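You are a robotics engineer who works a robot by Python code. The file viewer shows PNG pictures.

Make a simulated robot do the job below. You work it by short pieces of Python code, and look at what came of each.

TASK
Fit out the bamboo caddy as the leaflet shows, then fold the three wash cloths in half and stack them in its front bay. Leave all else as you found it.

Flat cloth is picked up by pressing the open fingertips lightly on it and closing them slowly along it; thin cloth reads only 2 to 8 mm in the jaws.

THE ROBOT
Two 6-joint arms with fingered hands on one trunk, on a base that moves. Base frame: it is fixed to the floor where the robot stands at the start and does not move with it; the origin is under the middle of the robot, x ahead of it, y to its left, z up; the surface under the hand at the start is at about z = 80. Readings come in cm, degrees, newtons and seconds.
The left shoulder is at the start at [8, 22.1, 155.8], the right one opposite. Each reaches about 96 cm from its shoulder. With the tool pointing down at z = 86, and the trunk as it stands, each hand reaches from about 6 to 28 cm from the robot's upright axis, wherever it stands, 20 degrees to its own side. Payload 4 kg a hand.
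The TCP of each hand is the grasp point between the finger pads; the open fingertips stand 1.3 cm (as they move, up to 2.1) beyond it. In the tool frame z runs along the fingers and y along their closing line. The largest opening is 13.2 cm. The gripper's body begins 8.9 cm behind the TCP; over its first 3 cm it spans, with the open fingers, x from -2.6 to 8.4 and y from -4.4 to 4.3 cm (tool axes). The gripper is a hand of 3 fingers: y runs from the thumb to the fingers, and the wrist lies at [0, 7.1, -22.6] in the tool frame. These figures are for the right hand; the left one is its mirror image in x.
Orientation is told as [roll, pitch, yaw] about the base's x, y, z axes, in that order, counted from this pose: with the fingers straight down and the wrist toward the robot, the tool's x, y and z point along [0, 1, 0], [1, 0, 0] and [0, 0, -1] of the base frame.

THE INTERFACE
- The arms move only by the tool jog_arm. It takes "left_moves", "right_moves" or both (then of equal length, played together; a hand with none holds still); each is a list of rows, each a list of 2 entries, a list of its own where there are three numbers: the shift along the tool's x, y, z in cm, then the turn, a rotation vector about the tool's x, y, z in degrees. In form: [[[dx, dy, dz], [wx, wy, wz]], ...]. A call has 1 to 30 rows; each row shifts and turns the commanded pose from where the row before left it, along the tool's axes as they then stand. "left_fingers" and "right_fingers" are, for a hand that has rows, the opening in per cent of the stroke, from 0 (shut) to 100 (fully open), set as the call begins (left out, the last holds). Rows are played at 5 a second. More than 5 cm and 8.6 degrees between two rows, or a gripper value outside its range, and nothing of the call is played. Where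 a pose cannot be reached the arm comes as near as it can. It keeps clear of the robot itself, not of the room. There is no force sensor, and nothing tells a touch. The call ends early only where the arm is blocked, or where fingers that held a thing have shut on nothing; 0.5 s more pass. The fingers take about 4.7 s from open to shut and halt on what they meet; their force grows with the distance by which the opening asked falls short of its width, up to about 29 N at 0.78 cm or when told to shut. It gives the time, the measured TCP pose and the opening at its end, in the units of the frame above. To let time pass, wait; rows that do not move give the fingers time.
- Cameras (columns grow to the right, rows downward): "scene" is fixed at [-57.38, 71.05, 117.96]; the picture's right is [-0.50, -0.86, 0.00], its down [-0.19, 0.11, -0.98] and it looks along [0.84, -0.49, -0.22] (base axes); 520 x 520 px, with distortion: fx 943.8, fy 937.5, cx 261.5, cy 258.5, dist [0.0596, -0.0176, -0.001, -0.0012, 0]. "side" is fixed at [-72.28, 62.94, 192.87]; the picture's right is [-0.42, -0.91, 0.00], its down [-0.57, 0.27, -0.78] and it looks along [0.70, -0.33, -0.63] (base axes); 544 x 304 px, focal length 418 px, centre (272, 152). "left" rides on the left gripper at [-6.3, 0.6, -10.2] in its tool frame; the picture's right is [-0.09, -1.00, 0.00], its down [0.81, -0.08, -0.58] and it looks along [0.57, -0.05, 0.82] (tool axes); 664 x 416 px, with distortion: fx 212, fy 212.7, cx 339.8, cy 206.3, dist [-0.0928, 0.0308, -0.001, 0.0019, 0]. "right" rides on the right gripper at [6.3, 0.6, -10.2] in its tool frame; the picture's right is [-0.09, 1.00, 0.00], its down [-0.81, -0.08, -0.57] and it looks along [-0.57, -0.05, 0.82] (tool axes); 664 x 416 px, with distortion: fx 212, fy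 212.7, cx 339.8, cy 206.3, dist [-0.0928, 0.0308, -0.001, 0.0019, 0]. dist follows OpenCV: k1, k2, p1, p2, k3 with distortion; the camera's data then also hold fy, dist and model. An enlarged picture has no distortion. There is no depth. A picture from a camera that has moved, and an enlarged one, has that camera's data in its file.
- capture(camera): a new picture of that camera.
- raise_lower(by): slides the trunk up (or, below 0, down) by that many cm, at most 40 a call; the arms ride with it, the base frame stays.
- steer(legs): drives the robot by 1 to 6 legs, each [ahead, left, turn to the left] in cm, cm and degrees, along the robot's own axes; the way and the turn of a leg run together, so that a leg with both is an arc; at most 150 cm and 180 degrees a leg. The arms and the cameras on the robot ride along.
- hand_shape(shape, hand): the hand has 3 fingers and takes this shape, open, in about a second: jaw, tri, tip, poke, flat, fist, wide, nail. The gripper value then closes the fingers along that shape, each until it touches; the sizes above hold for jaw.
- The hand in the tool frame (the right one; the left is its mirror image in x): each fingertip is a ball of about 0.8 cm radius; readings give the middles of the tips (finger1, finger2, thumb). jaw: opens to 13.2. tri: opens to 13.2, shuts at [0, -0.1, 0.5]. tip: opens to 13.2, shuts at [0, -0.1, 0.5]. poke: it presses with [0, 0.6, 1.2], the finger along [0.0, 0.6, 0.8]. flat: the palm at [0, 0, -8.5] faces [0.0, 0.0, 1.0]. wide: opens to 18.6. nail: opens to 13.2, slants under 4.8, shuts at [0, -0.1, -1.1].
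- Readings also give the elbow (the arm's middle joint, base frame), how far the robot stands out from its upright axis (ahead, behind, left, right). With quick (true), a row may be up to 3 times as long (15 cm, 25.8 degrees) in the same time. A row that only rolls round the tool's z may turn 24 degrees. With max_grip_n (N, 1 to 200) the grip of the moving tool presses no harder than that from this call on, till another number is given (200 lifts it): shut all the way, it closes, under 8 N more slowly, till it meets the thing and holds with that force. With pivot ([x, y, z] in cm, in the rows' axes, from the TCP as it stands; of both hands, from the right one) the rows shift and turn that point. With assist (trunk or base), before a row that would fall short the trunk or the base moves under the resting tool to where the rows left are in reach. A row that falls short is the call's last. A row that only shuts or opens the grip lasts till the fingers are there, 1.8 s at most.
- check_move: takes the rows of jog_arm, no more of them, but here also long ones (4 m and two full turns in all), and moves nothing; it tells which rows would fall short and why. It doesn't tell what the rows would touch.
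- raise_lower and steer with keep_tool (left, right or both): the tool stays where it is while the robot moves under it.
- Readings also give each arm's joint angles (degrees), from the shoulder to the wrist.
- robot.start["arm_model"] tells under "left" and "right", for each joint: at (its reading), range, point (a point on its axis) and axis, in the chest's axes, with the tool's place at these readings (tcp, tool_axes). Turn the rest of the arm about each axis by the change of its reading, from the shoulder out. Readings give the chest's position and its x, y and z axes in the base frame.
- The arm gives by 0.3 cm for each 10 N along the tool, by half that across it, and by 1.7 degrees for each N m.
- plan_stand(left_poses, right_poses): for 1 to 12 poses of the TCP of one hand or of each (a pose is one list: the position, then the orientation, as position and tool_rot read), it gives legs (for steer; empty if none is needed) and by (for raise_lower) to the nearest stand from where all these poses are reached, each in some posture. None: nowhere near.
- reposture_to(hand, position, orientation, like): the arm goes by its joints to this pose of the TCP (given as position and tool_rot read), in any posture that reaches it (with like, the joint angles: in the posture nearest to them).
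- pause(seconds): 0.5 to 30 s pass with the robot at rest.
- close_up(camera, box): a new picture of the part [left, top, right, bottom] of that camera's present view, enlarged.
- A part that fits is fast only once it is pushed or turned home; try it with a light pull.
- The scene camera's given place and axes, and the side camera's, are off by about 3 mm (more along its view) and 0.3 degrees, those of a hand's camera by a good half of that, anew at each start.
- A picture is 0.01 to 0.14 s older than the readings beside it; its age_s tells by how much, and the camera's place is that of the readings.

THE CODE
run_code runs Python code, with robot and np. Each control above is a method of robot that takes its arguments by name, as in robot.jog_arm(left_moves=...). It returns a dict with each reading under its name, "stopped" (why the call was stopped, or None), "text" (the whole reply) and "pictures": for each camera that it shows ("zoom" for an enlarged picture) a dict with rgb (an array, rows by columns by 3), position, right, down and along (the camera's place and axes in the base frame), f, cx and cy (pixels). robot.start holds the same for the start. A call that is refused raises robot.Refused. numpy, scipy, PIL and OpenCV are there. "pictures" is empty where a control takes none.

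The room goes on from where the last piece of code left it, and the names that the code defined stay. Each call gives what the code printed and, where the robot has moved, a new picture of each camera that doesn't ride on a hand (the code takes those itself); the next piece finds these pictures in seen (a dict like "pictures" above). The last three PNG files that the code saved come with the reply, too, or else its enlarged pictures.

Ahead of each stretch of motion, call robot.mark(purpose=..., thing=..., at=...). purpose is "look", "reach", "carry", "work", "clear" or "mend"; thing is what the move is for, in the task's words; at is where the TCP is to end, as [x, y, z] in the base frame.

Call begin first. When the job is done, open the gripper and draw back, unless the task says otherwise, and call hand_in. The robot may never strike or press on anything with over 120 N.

Request:
begin()

```text
The code runs in /workdir/runs/start0.
time: 0.0
left_position: [44.25, 59.34, 95.58]
left_tool_rot: [-0.1, 0.0, 0.0]
left_grip_width: 13.18
left_shape: jaw
left_fingertips: [[-1.23, 7.39, 0.42], [1.16, 7.34, 0.5], [-0.04, -7.48, 0.34]]
left_joint angles: [40.9, 32.5, 0.0, 50.8, -27.1, -113.0, -44.9]
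left_elbow: [25.6, 37.4, 126.2]
right_position: [59.99, -33.4, 95.53]
right_tool_rot: [0.0, 0.1, 0.0]
right_grip_width: 13.18
right_shape: jaw
right_fingertips: [[1.11, 7.44, 0.46], [-1.16, 7.39, 0.5], [0.0, -7.48, 0.35]]
right_joint angles: [11.0, 40.9, 0.0, 35.7, -7.8, -115.7, -11.9]
right_elbow: [34.9, -27.3, 129.9]
trunk travel left (down, up): [-81.0, 3.0]
robot x, y, heading: [-0.1, -0.2, 0.1]
stands out: [73.0, 29.0, 65.0, 38.0]
chest position: [0.49, 0.11, 155.74]
chest axes: [[1.0, 0.0, -0.0031], [0.0, 1.0, -0.0007], [0.0031, 0.0007, 1.0]]
at 0 s; pictures: scene, side
```

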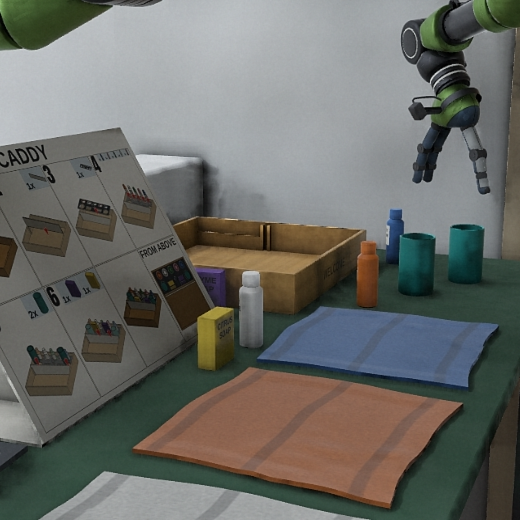

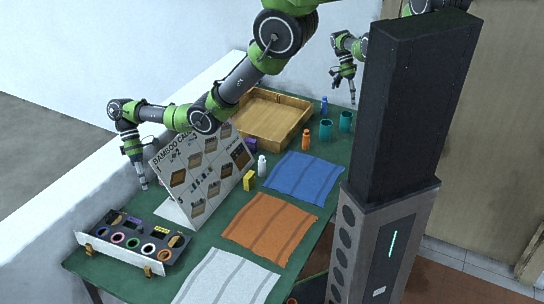

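```python
from PIL import Image
import cv2, json
def save(p,name,scale=1):
    im=Image.fromarray(np.array(p['rgb']).astype('uint8'))
    if scale!=1: im=im.resize((int(im.width*scale),int(im.height*scale)),Image.LANCZOS)
    im.save(name)
print(robot.start.keys())
print(robot.start['arm_model'])
L=robot.capture(camera='left'); R=robot.capture(camera='right')
print(L['text']); print({k:v for k,v in L['pictures']['left'].items() if k!='rgb'})
save(L['pictures']['left'],'l.png',2); save(R['pictures']['right'],'r.png',2)
Z=robot.close_up(camera='scene',box=[0,120,230,450]); save(Z['pictures']['zoom'],'z.png')
print({k:v for k,v in Z['pictures']['zoom'].items() if k!='rgb'},Z['pictures']['zoom']['rgb'].shape)
```

```text
dict_keys(['stopped', 'text', 'time', 'left_position', 'left_tool_rot', 'left_grip_width', 'left_shape', 'left_fingertips', 'left_joint angles', 'left_elbow', 'right_position', 'right_tool_rot', 'right_grip_width', 'right_shape', 'right_fingertips', 'right_joint angles', 'right_elbow', 'trunk travel left (down, up)', 'robot x, y, heading', 'stands out', 'chest position', 'chest axes', 'pictures', 'arm_model'])
{'left': {'at': [40.89, 32.45, 0.0, 50.78, -27.08, -113.02, -44.94], 'range': [[-107.0, 107.0], [-66.0, 124.0], [0.0, 0.0], [2.0, 147.0], [-164.0, 164.0], [-115.0, 115.0], [-172.0, 172.0]], 'point': [[7.48, 21.97, 10.41], [7.51, 21.98, 0.05], [12.11, 25.94, -9.42], [25.24, 37.27, -29.49], [33.13, 44.09, -34.52], [50.6, 59.21, -37.2], [46.13, 59.21, -42.58]], 'axis': [[-0.0031, -0.0007, 1.0], [0.6546, -0.7559, 0.0015], [0.0, 0.0, 0.0], [0.6546, -0.7559, 0.0015], [-0.751, -0.6502, 0.1151], [0.5437, -0.7079, -0.4509], [0.6385, 0.0002, 0.7696]], 'slides': [False, False, False, False, False, False, False], 'tcp': [43.65, 59.21, -59.8], 'tool_axes': [[-0.0001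, 1.0, -0.0002], [1.0, 0.0001, 0.0056], [0.0056, -0.0002, -1.0]]}, 'right': {'at': [10.99, 40.91, 0.0, 35.67, -7.78, -115.75, -11.95], 'range': [[-107.0, 107.0], [-66.0, 124.0], [0.0, 0.0], [2.0, 147.0], [-164.0, 164.0], [-115.0, 115.0], [-172.0, 172.0]], 'point': [[7.48, -22.2, 10.38], [7.51, -22.19, 0.02], [14.77, -23.59, -8.46], [34.52, -27.4, -25.75], [44.12, -29.25, -31.95], [66.35, -33.56, -37.28], [61.88, -33.56, -42.67]], 'axis': [[0.0031, 0.0007, -1.0], [-0.1906, -0.9817, -0.0013], [0.0, 0.0, 0.0], [-0.1906, -0.9817, -0.0013], [0.9556, -0.1852, -0.2292], [-0.1584, -0.9787, 0.1305], [-0.6389, 0.0008, -0.7693]], 'slides': [False, False, False, False, False, False, False], 'tcp': [59.39, -33.53, -59.88], 'tool_axes': [[-0.0008, 1.0, 0.0018], [1.0, 0.0008, 0.0051], [0.0051, 0.0018, -1.0]]}}
taken
{'position': array([ 44.78,  53.06, 105.8 ]), 'right': array([-9.957e-01, -9.300e-02,  5.000e-04]), 'down': array([-0.0757,  0.8146,  0.575 ]), 'along': array([-0.0539,  0.5725, -0.8182]), 'f': 212.0, 'cx': 339.8, 'cy': 206.3, 'fy': 212.7, 'dist': array([-0.0928,  0.0308, -0.001 ,  0.0019,  0.    ]), 'model': 'radial', 'age_s': 0.121}
{'position': array([-57.38,  71.05, 117.96]), 'right': array([-0.5046, -0.8633,  0.    ]), 'down': array([-0.1893,  0.1106, -0.9757]), 'along': array([ 0.8423, -0.4924, -0.2192]), 'f': 1480.4, 'cx': 412.5, 'cy': 218.2, 'age_s': 0.102} (520, 520, 3)
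at 0 s; pictures: l.png, r.png, z.png
```

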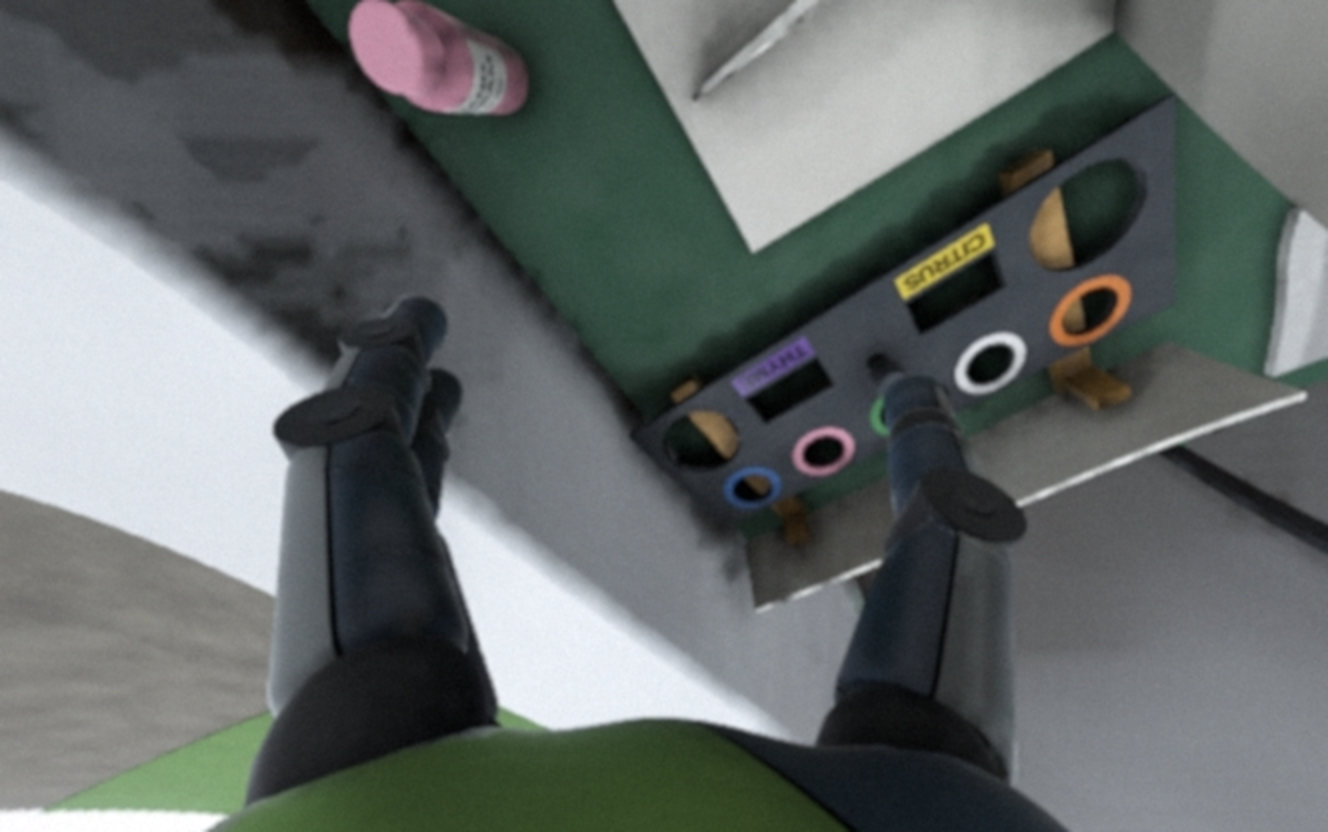

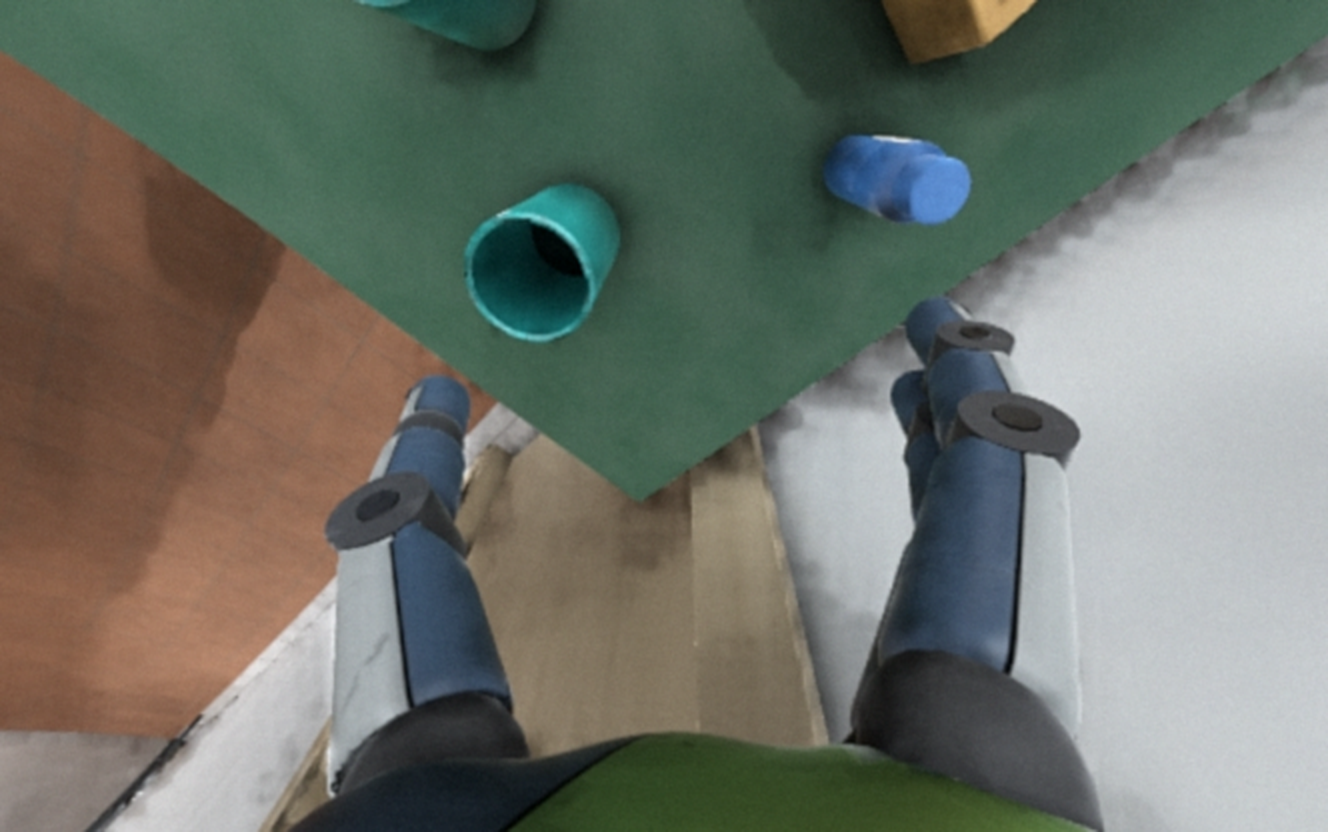

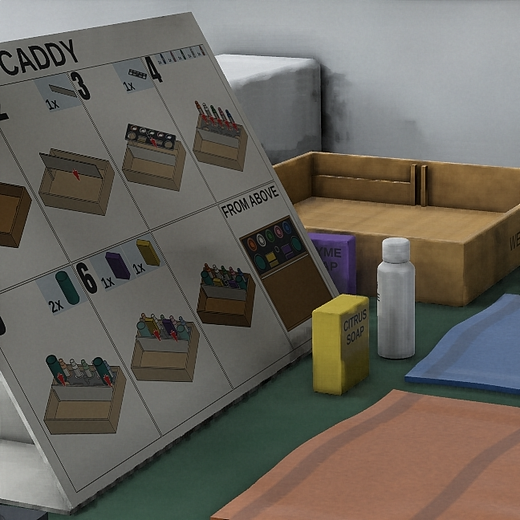

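```python
def zoom(cam,box,name,scale=2):
    Z=robot.close_up(camera=cam,box=box)['pictures']['zoom']; save(Z,name,scale); return Z
z1=zoom('side',[145,115,265,235],'z1.png',2)
z2=zoom('scene',[0,140,110,290],'z2.png',2)
z3=zoom('scene',[70,140,180,260],'z3.png',2)
print(z1['rgb'].shape)
```

```text
(304, 544, 3)
at 0 s; pictures: z1.png, z2.png, z3.png
```

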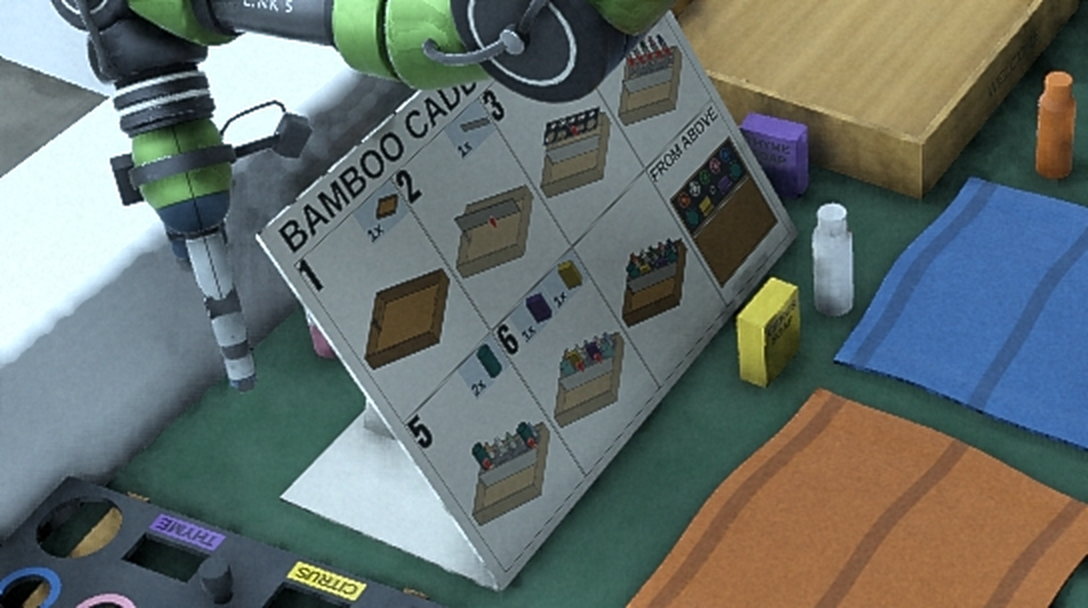

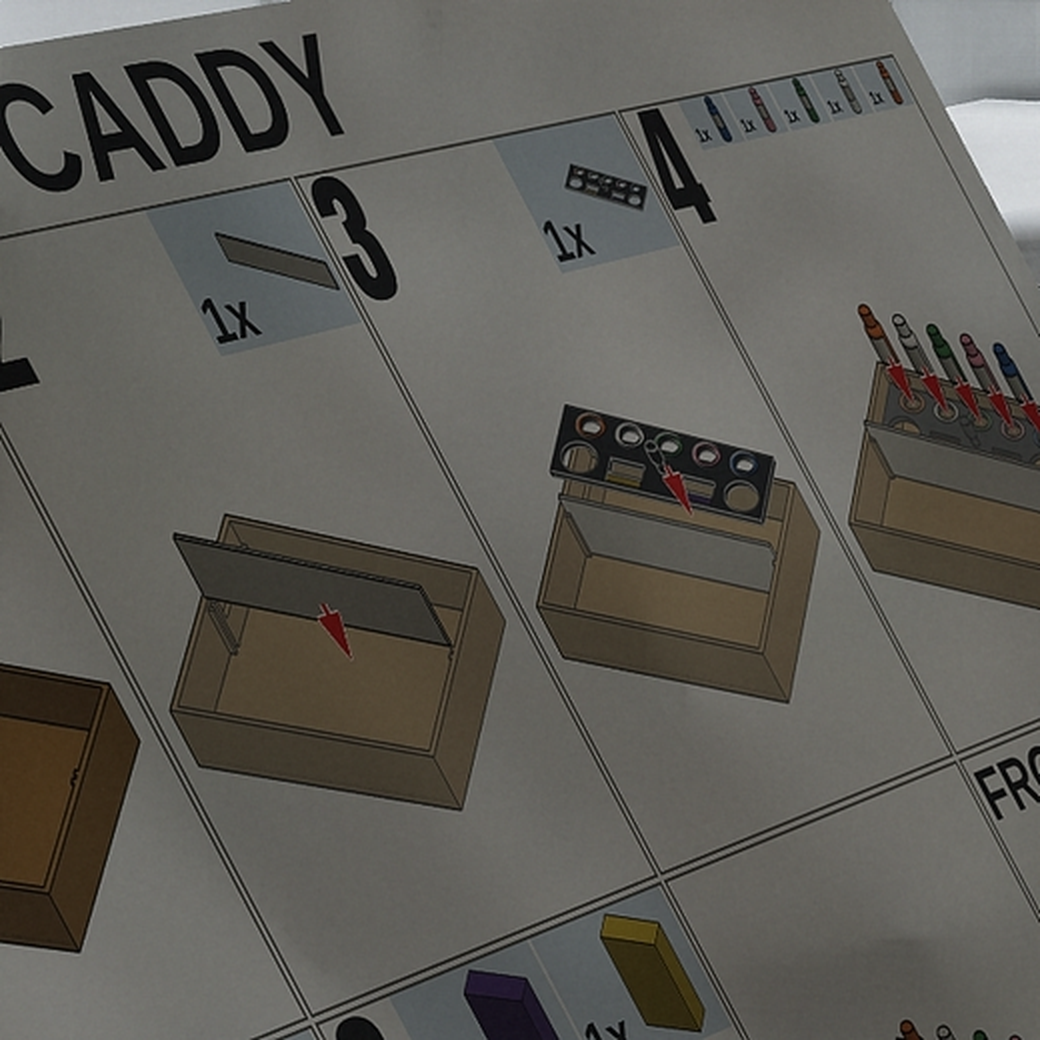

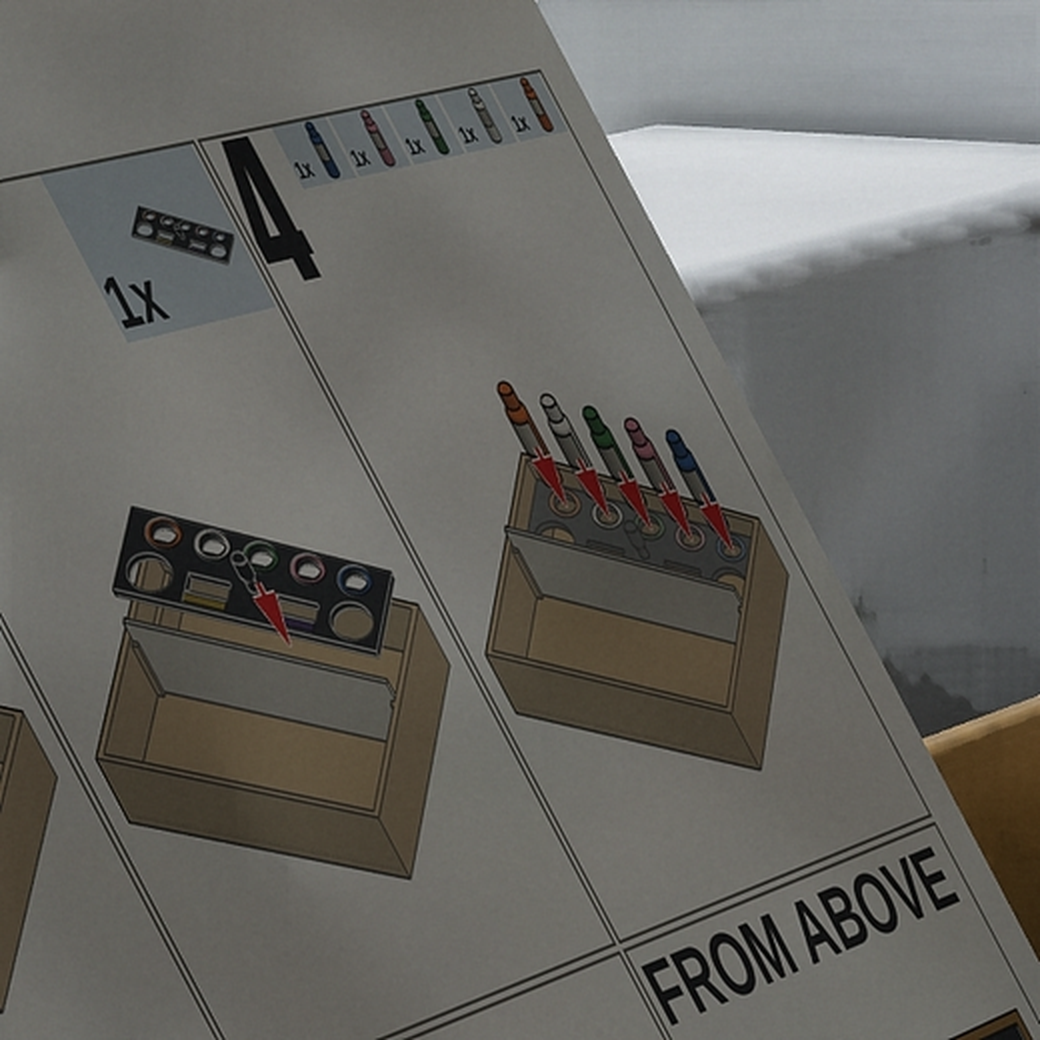

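```python
z1=zoom('scene',[0,270,110,410],'z1.png',2)
z2=zoom('scene',[60,265,170,375],'z2.png',2)
z3=zoom('scene',[125,235,215,335],'z3.png',2)
```

```text
at 0 s; pictures: z1.png, z2.png, z3.png
```

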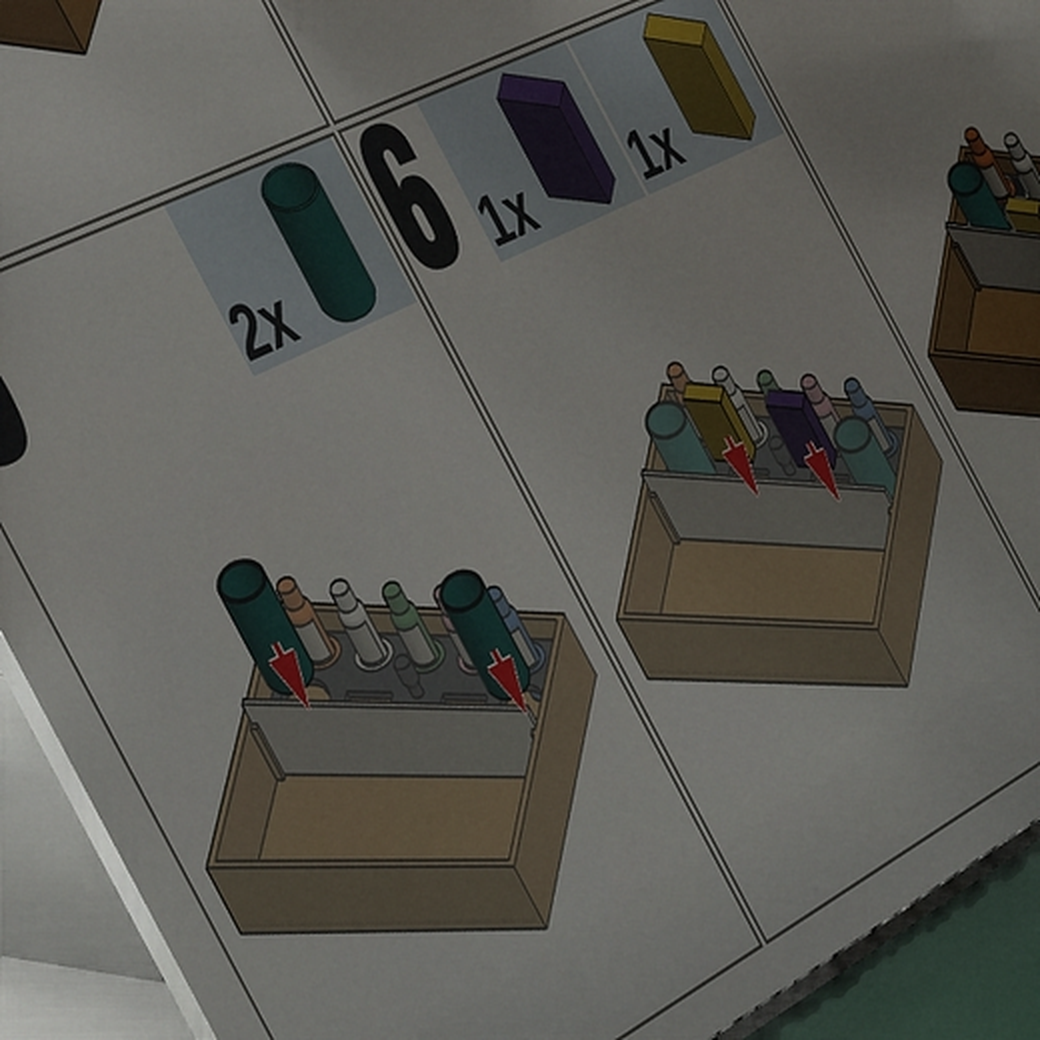

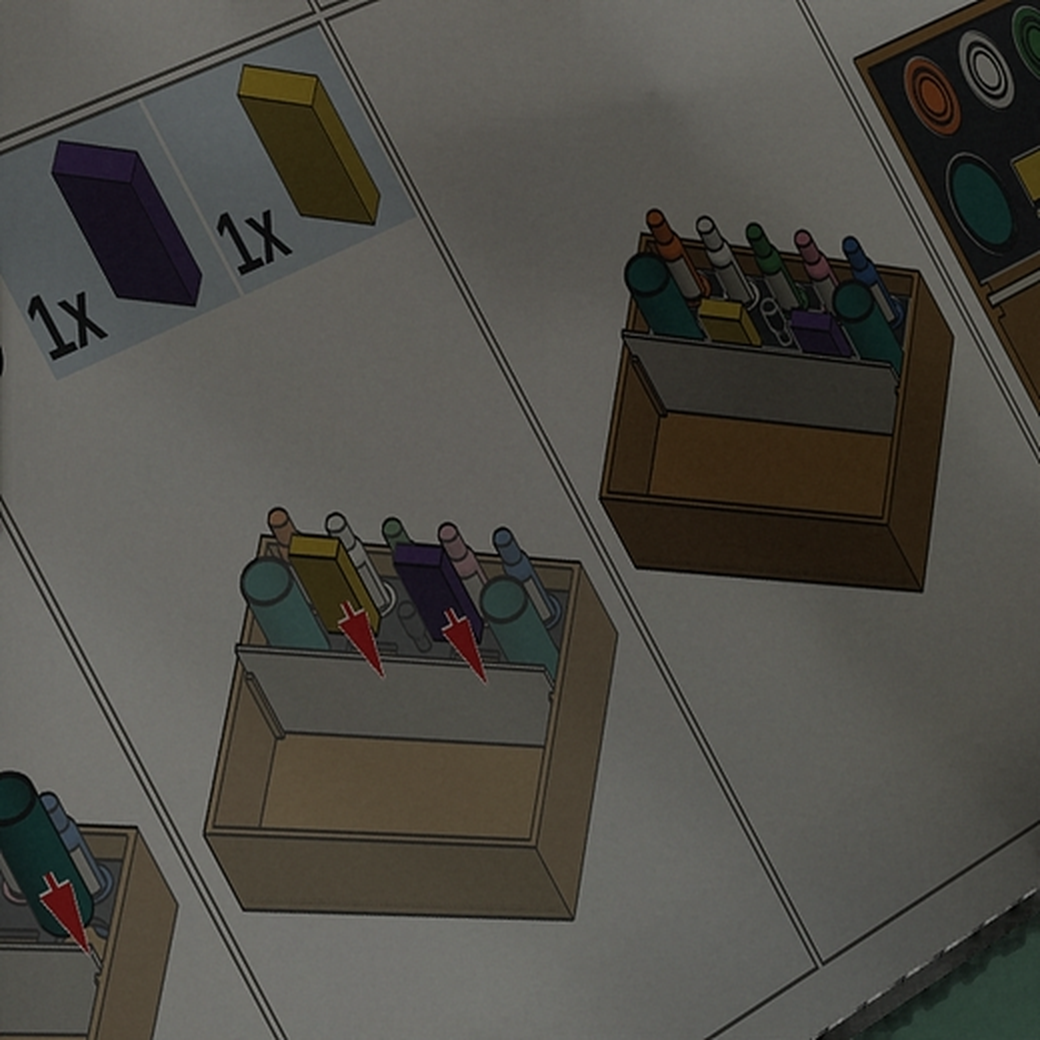

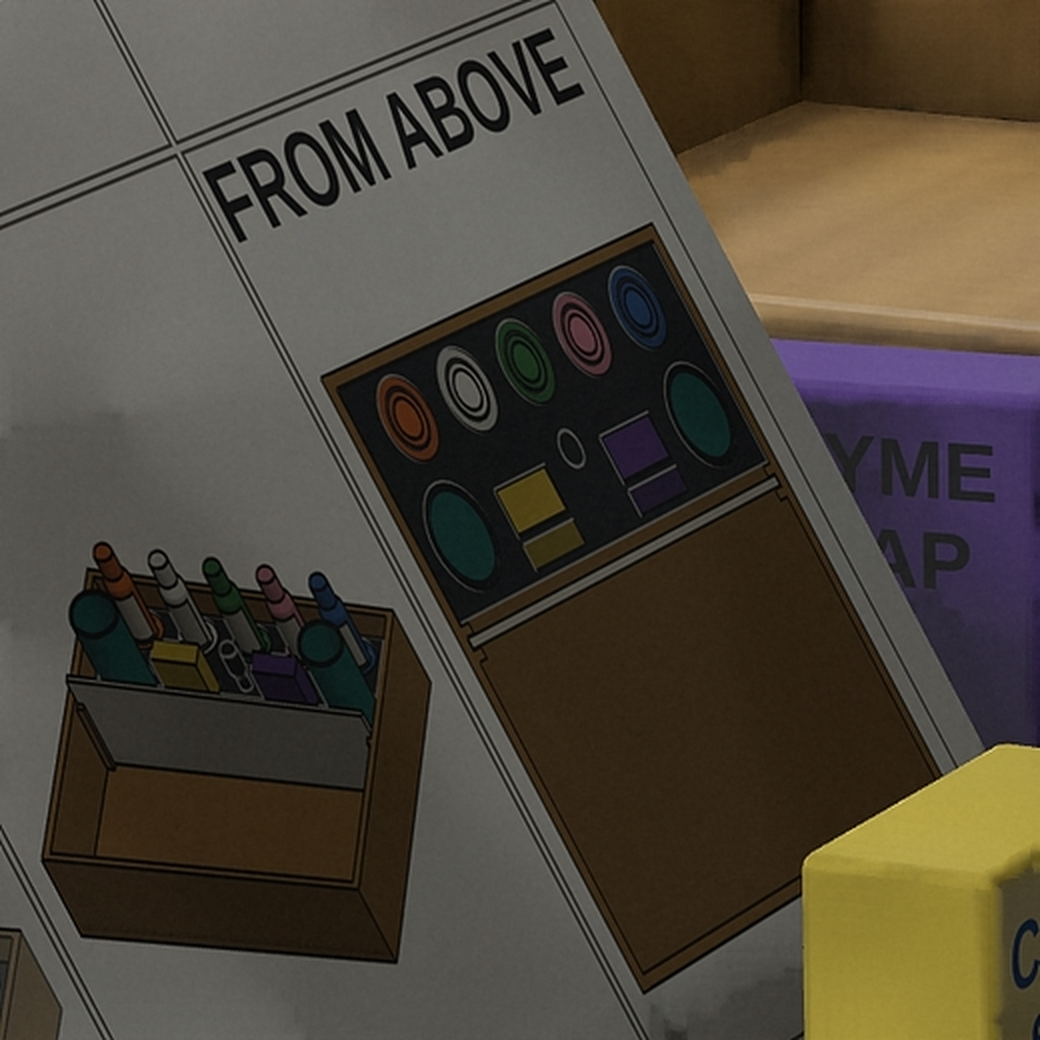

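```python
z1=zoom('side',[60,190,210,290],'z1.png',2)
z2=zoom('side',[220,70,370,170],'z2.png',2)
z3=zoom('scene',[160,190,380,330],'z3.png',2)
```

```text
at 0 s; pictures: z1.png, z2.png, z3.png
```

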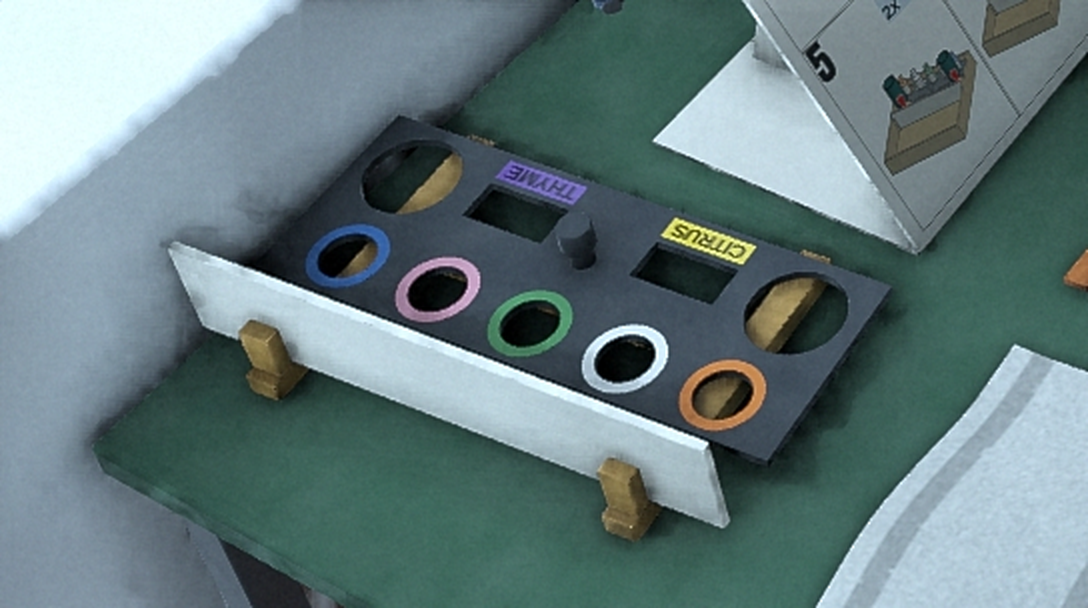

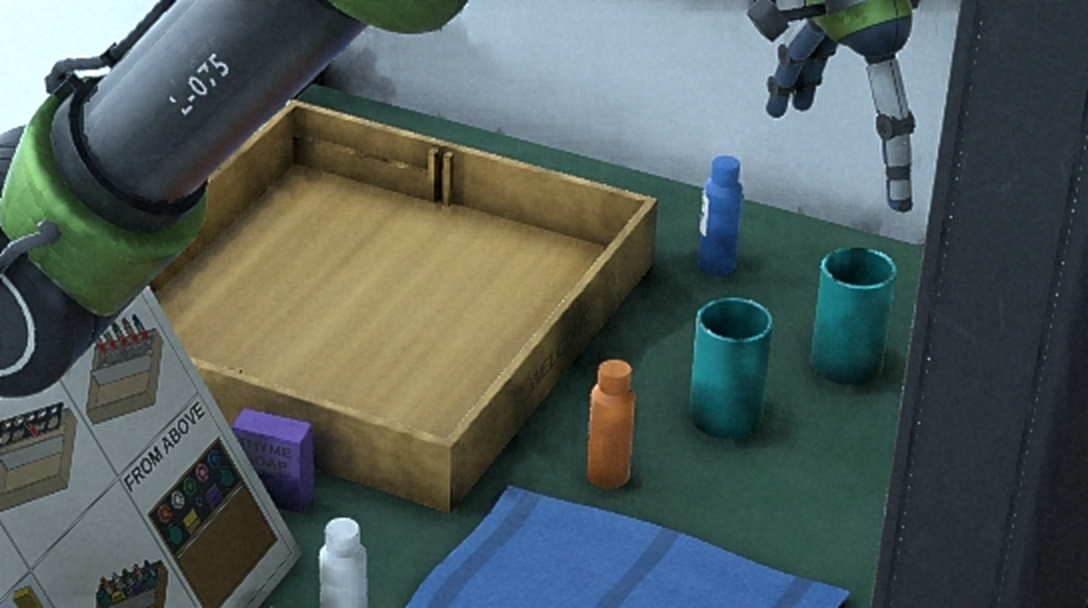

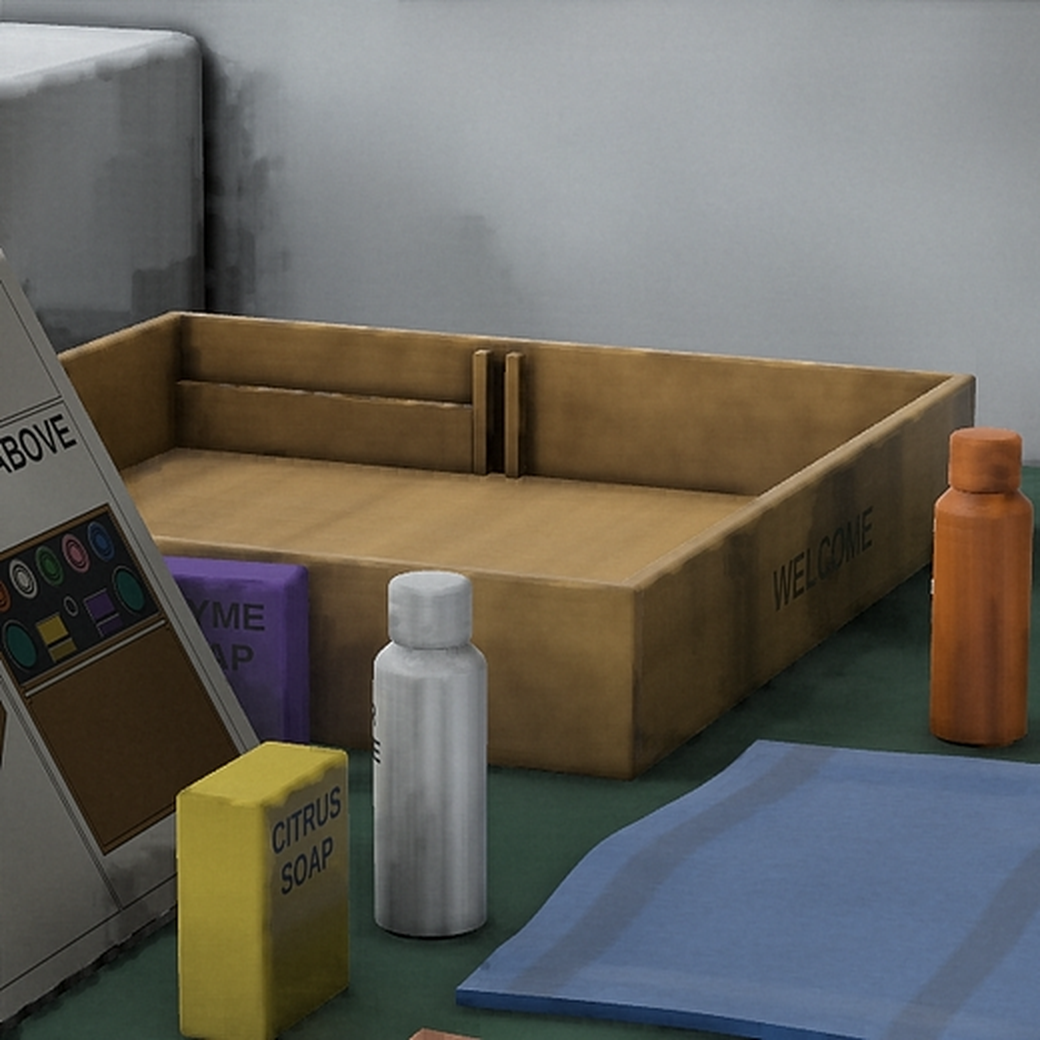

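```python
from scipy.spatial.transform import Rotation as Rot
from scipy.optimize import least_squares
np.set_printoptions(precision=2,suppress=True,linewidth=160)
def K(c): return np.array([[c['f'],0,c['cx']],[0,c.get('fy',c['f']),c['cy']],[0,0,1.]])
def D(c): return np.array(c.get('dist',np.zeros(5)),float)
def RC(c):
    M=np.array([c['right'],c['down'],c['along']],float); u,s,v=np.linalg.svd(M); return u@v
def proj(c,P):
    P=np.array(P,float); sh=P.shape[:-1]; Q=(P.reshape(-1,3)-c['position'])@RC(c).T
    z=np.where(Q[:,2]>1e-3,Q[:,2],np.nan)
    x=Q[:,0]/z;y=Q[:,1]/z;k1,k2,p1,p2,k3=D(c); r2=x*x+y*y
    k=1+k1*r2+k2*r2**2+k3*r2**3
    xd=x*k+2*p1*x*y+p2*(r2+2*x*x); yd=y*k+p1*(r2+2*y*y)+2*p2*x*y
    return np.stack([c['f']*xd+c['cx'],c.get('fy',c['f'])*yd+c['cy']],-1).reshape(sh+(2,))
def ray(c,uv):
    u=cv2.undistortPointsIter(np.array(uv,float).reshape(1,1,2),K(c),D(c),None,None,(3,100,1e-9))[0,0]
    d=RC(c).T@np.array([u[0],u[1],1]); return d/np.linalg.norm(d)
def hit(c,uv,z):
    d=ray(c,uv); return c['position']+d*(z-c['position'][2])/d[2]
def tri(*obs):
    A=np.zeros((3,3));b=np.zeros(3)
    for c,uv in obs:
        d=ray(c,uv);M=np.eye(3)-np.outer(d,d);A+=M;b+=M@c['position']
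    P=np.linalg.solve(A,b)
    err=[np.linalg.norm(np.cross(P-c['position'],ray(c,uv))) for c,uv in obs]
    return P,np.array(err)
def ortho(c,z,x0,x1,y0,y1,s=8,grid=10,name=None):
    # picture up = +x, left = +y
    xs=np.arange(x1,x0,-1/s); ys=np.arange(y1,y0,-1/s)
    X,Y=np.meshgrid(xs,ys,indexing='ij'); uv=proj(c,np.stack([X,Y,np.full_like(X,z)],-1))
    uv=np.nan_to_num(uv,nan=-10).astype('float32')
    im=cv2.remap(np.array(c['rgb']).astype('uint8'),uv[...,0],uv[...,1],cv2.INTER_CUBIC)
    if grid:
        ov=im.copy()
        for x in np.arange(np.ceil(x0/grid)*grid,x1,grid):
            r=int(round((x1-x)*s)); cv2.line(ov,(0,r),(im.shape[1],r),(255,255,0),1); cv2.putText(im,'%g'%x,(2,r-2),0,0.45,(255,0,0),1);cv2.putText(ov,'%g'%x,(2,r-2),0,0.45,(255,0,0),1)
        for y in np.arange(np.ceil(y0/grid)*grid,y1,grid):
            r=int(round((y1-y)*s)); cv2.line(ov,(r,0),(r,im.shape[0]),(255,255,0),1); cv2.putText(im,'%g'%y,(r+2,12),0,0.45,(255,0,0),1);cv2.putText(ov,'%g'%y,(r+2,12),0,0.45,(255,0,0),1)
        im=cv2.addWeighted(ov,.35,im,.65,0)
    if name: Image.fromarray(im).save(name)
    return im
S0=robot.start['pictures']['side']; C0=robot.start['pictures']['scene']; L0=L['pictures']['left']; R0=R['pictures']['right']
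zA,zB,zC=z1,z2,z3
def h(uv,s=2): return ((np.array(uv,float)+.5)/s-.5)
# caddy corners
for n,a,b in [('near front top',(451,443),(636,588)),('near front bot',(449,511),(634,779)),('far front top',(657,198),(975,375)),('far back top',(293,100),(172,312)),('orange top',(616,368),(985,435)),('white top',(342,525),(430,580)),('rib1',(434,149),(482,351)),('rib2',(448,153),(514,353)),('blue cloth',(508,486),(757,741))]:
    print(n,*tri((zB,h(a)),(zC,h(b))))
ortho(S0,80,-30,110,-60,100,7,name='o.png')
```

```text
near front top [49.64  3.08 87.23] [0.13 0.13]
near front bot [49.37  3.28 81.53] [0.12 0.12]
far front top [ 70.41 -24.51  87.42] [0.12 0.12]
far back top [95.45 -4.66 87.67] [0.15 0.15]
orange top [48.42 -8.64 90.76] [0.22 0.22]
white top [40.94 14.94 90.71] [0.14 0.14]
rib1 [ 84.49 -12.15  87.2 ] [0.16 0.16]
rib2 [ 83.42 -12.88  87.23] [0.15 0.15]
blue cloth [49.73 -1.38 81.93] [0.18 0.18]
at 0 s; pictures: o.png
```

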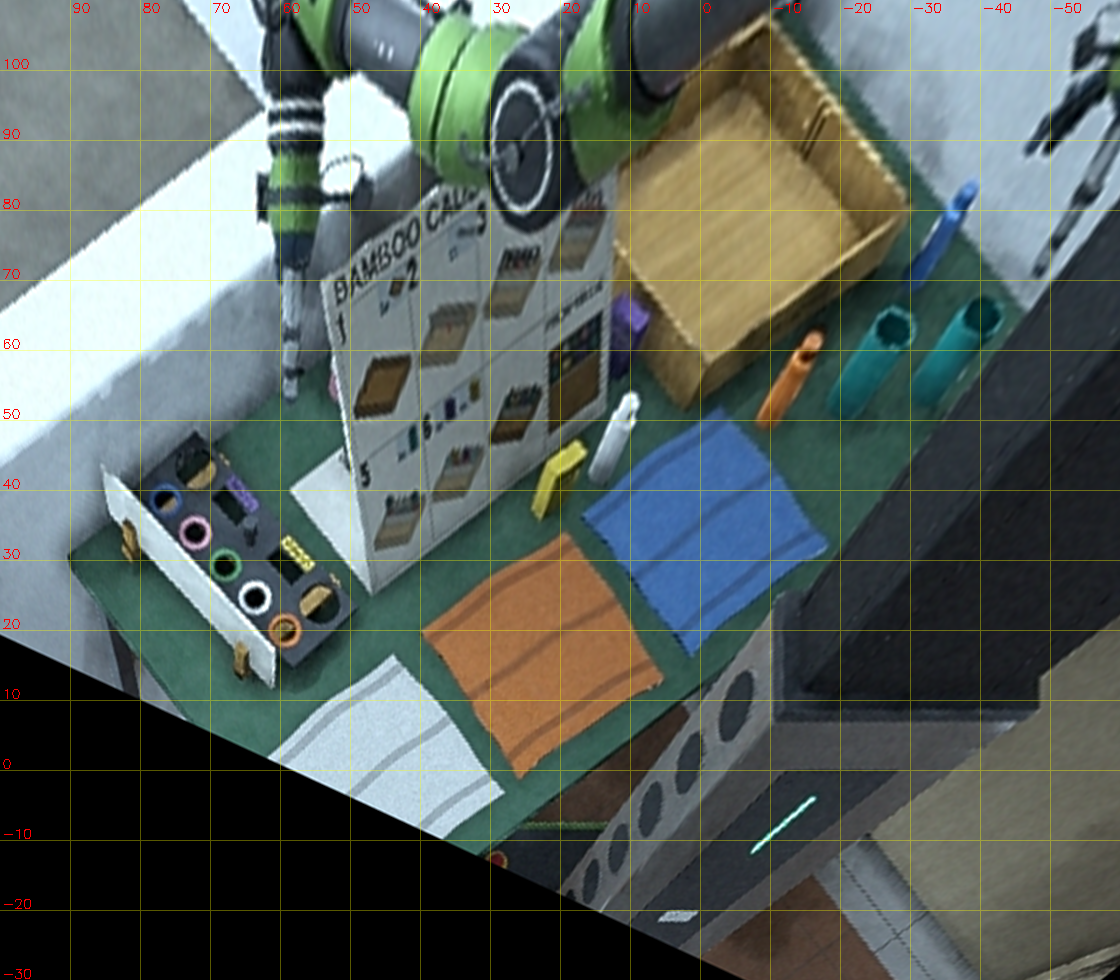

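```python
z1=zoom('side',[250,150,520,304],'z1.png',2)
z2=zoom('side',[150,140,360,304],'z2.png',2)
save(S0,'z3.png',2.5)
```

```text
at 0 s; pictures: z1.png, z2.png, z3.png
```

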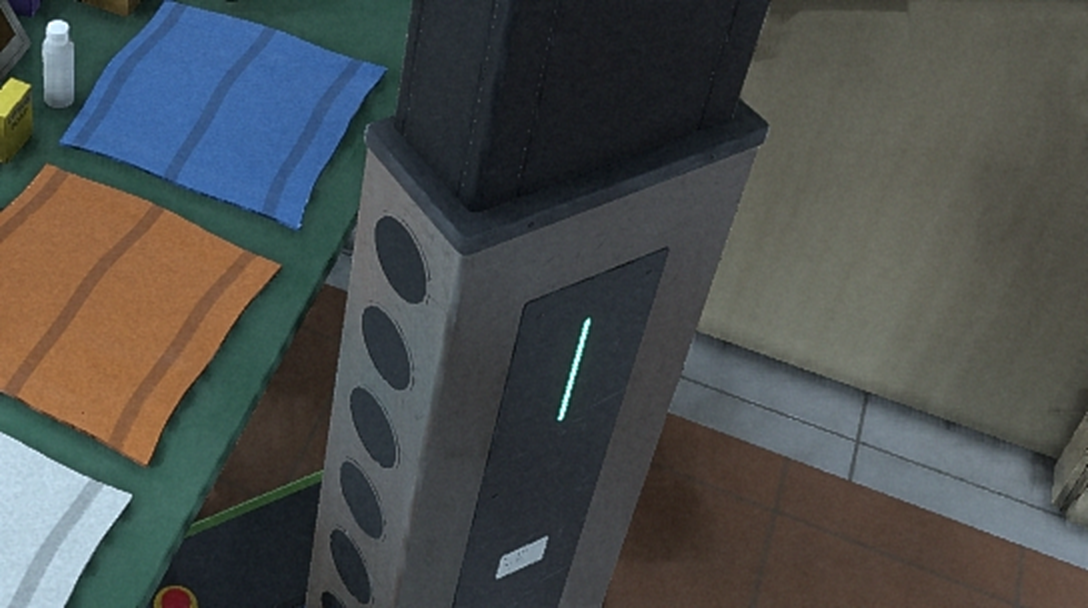

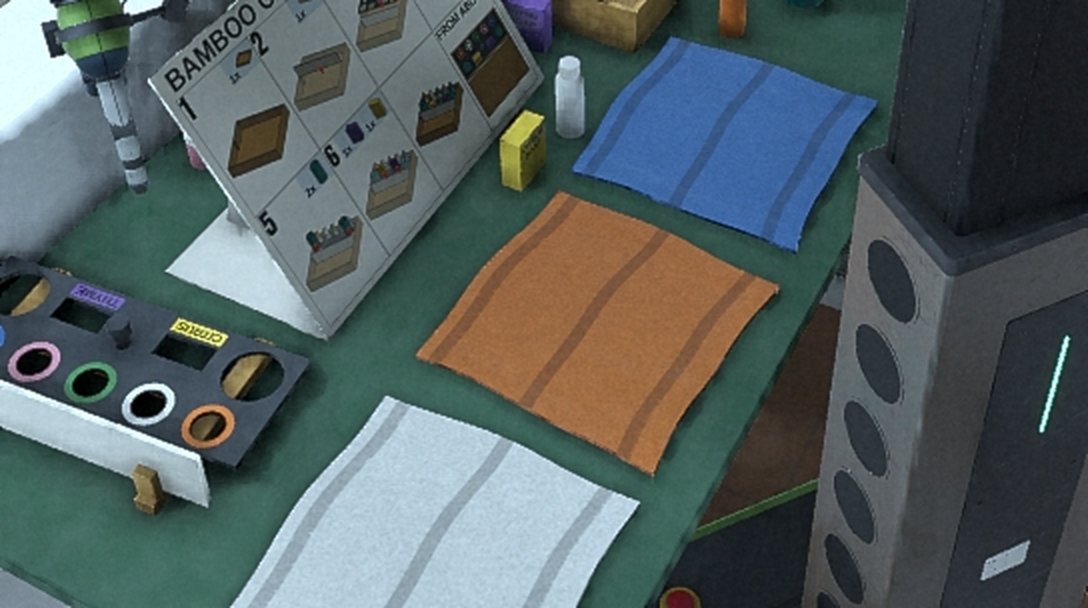

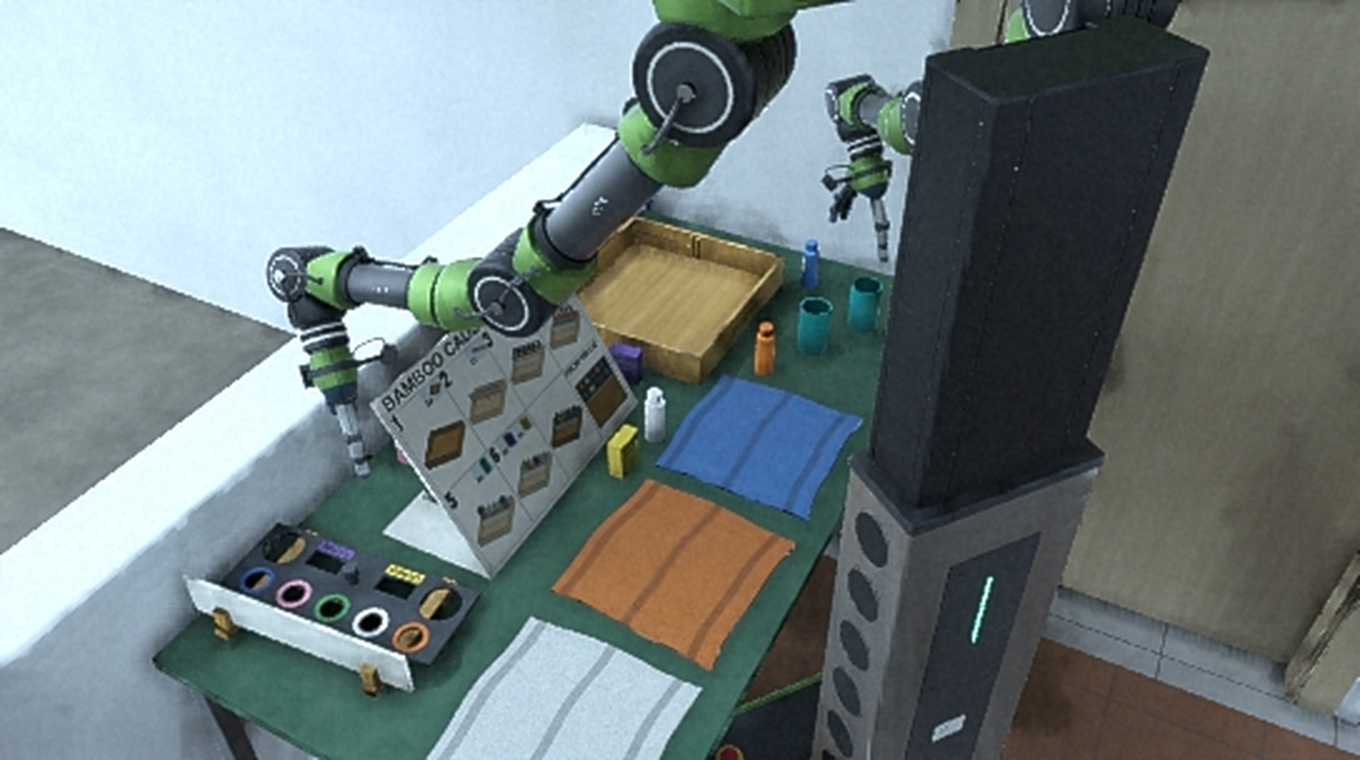

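```python
zD,zE=z1,z2
for z in (105,110,115,118,120):
    print(z,hit(zD,h((467,243)),z),hit(zD,h((767,125)),z),hit(zD,h((366,128)),z))
for z in (20,25,30): print('base',z,hit(zD,h((190,528)),z),hit(zD,h((320,475)),z),hit(zD,h((176,597)),z))
# table corners
print('R cam corner',[hit(R0,h((640,498)),z) for z in (80,81,81.5)])
print('R edges',hit(R0,h((0,48)),81.3),hit(R0,h((1328,28)),81.3))
print('side front edge',hit(zE,h((836,255)),81.3),hit(zE,h((650,595)),81.3),hit(zE,h((693,530)),81.3))
print('back-left',hit(zA,h((95,445)),81.3),hit(zA,h((310,590)),81.3),hit(zA,h((570,10)),81.3))
# plate corners
for n,a,b in [('plate FR',(399,115),(633,435)),('plate FL',(891,287),(1175,97)),('plate BL',(769,461),(1172,308)),('div top far',(172,243),(757,609)),('div top near',(707,443),(1305,396)),('knob',(575,222),(877,360)),('blue',(348,256),(753,487)),('pink',(438,289),(824,451)),('white',(625,358),(991,363)),('orange',(722,394),(1090,310)),('leaflet foot',(654,140),(753,252)),('leaflet corner',(917,251),(1117,35)),('cloth',(1015,346),(1297,209))]:
    print(n,*tri((zA,h(a)),(L0,h(b))))
print('blue top',*tri((zB,h((726,163))),(R0,h((939,190)))))
print('cup top',*tri((zB,h((858,267))),(R0,h((529,278)))))
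print('caddy corner',*tri((zB,h((657,198))),(zC,h((975,375))),),*tri((zB,h((654,263))),(R0,h((911,62)))))
```

```text
105 [ -9.76   4.75 105.  ] [ -9.26 -23.52 105.  ] [  3.55   4.91 105.  ]
110 [-13.32   8.06 110.  ] [-12.85 -18.6  110.  ] [ -0.77   8.21 110.  ]
115 [-16.88  11.37 115.  ] [-16.43 -13.68 115.  ] [ -5.08  11.51 115.  ]
118 [-19.01  13.36 118.  ] [-18.58 -10.73 118.  ] [ -7.67  13.49 118.  ]
120 [-20.44  14.69 120.  ] [-20.02  -8.76 120.  ] [ -9.4   14.82 120.  ]
base 20 [26.29  5.12 20.  ] [ 26.18 -12.83  20.  ] [18.89 10.77 20.  ]
base 25 [23.44  6.8  25.  ] [ 23.34 -10.64  25.  ] [16.25 12.28 25.  ]
base 30 [20.59  8.47 30.  ] [20.49 -8.45 30.  ] [13.62 13.79 30.  ]
R cam corner [array([ 54.49, -53.65,  80.  ]), array([ 54.72, -52.62,  81.  ]), array([ 54.84, -52.1 ,  81.5 ])]
R edges [ 30.9  -22.11  81.3 ] [ 88.27 -26.69  81.3 ]
side front edge [13.07 -1.28 81.3 ] [-12.21  31.36  81.3 ] [-8.4  25.55 81.3 ]
back-left [29.4  89.93 81.3 ] [15.65 80.78 81.3 ] [51.64 60.95 81.3 ]
plate FR [46.36 71.94 81.9 ] [0.05 0.05]
plate FL [21.63 49.39 81.72] [0.28 0.28]
plate BL [13.31 58.62 81.74] [0.5 0.5]
div top far [35.72 83.88 87.74] [0.11 0.11]
div top near [10.97 61.24 87.79] [0.34 0.34]
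knob [31.93 63.88 83.53] [0.19 0.19]
blue [36.73 76.25 81.77] [0.17 0.17]
pink [32.16 72.07 81.8 ] [0.19 0.19]
white [23.01 63.71 81.8 ] [0.2 0.2]
orange [18.45 59.53 81.77] [0.2 0.2]
leaflet foot [39.83 58.81 80.12] [0.27 0.27]
leaflet corner [24.72 47.19 80.26] [0.35 0.35]
cloth [13.43 49.13 83.68] [4.6 4.6]
blue top [ 69.08 -29.64  89.98] [0.12 0.12]
cup top [ 53.82 -31.78  89.  ] [0.19 0.19]
caddy corner [ 70.41 -24.51  87.42] [0.12 0.12] [ 71.57 -25.37  80.52] [0.15 0.15]
at 0 s; pictures: none, as the robot has not moved
```

```python
AM=robot.start['arm_model']
B0=np.array([[0,1,0],[1,0,0],[0,0,-1.]]).T
def Rof(rpy): return Rot.from_euler('xyz',rpy,degrees=True).as_matrix()@B0
def rpy_of(R): return Rot.from_matrix(R@B0.T).as_euler('xyz',degrees=True)
IDX=[0,1,3,4,5,6]
def orthn(M):
    u,s,v=np.linalg.svd(M); return u@v
def fk(side,q,pts=False):
    m=AM[side]; R=np.eye(3); t=np.zeros(3); P=[]
    for j,i in enumerate(IDX):
        p=np.array(m['point'][i]); a=np.array(m['axis'][i]); a=a/np.linalg.norm(a)
        P.append(R@p+t)
        Rj=Rot.from_rotvec(a*np.radians(q[j]-m['at'][i])).as_matrix()
        t=t+R@(p-Rj@p); R=R@Rj
    pos=R@np.array(m['tcp'])+t; Rt=R@orthn(np.array(m['tool_axes']).T)
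    return (pos,Rt,P) if pts else (pos,Rt)
def lim(side):
    r=np.array(AM[side]['range'])[IDX]; return r[:,0],r[:,1]
def chest(stand):
    x,y,hd,z=stand; R=Rot.from_euler('z',hd,degrees=True).as_matrix()
    return np.array([x,y,z])+R@np.array([.5,0,0]),R
def ik(side,stand,pos,R,q0):
    c,Rc=chest(stand); p=Rc.T@(np.array(pos)-c); Rt=Rc.T@R; lo,hi=lim(side)
    def f(q):
        a,b=fk(side,q); return np.r_[a-p,20*Rot.from_matrix(b@Rt.T).as_rotvec()]
    s=least_squares(f,np.clip(q0,lo+.1,hi-.1),bounds=(lo,hi),xtol=1e-5,ftol=1e-6,max_nfev=40)
    return s.x,np.linalg.norm(s.fun)
TH=37.5
RT=Rot.from_euler('z',TH,degrees=True).as_matrix()
def W(a,l,z): return RT@np.array([a,l,z],float)
def T(P): return np.array(P,float)@RT
def Ry(yaw,pitch=0,roll=0): return Rof([roll,pitch,yaw+TH])   # yaw in table frame
print(T(hit(R0,h((640,498)),80)),T(hit(R0,h((0,48)),80)),T(hit(R0,h((1328,28)),80)),T(hit(zE,h((836,255)),80)),T(hit(zE,h((650,595)),80)),T(hit(zA,h((95,445)),80)),T(hit(zA,h((310,590)),80)))
za=zoom('left',[300,30,664,320],'z1.png',2); zb=zoom('left',[150,0,350,120],'z2.png',1.5); print(za['rgb'].shape)
z1=zoom('side',[140,100,270,240],'z3.png',2)
```

```text
[ 10.57 -75.73  80.  ] [  9.97 -35.19  80.  ] [ 54.96 -75.79  80.  ] [  9.92 -10.17  80.  ] [ 9.73 31.6  80.  ] [79.2  52.98 80.  ] [62.53 54.1  80.  ]
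(415, 664, 3)
at 0 s; pictures: z1.png, z2.png, z3.png
```

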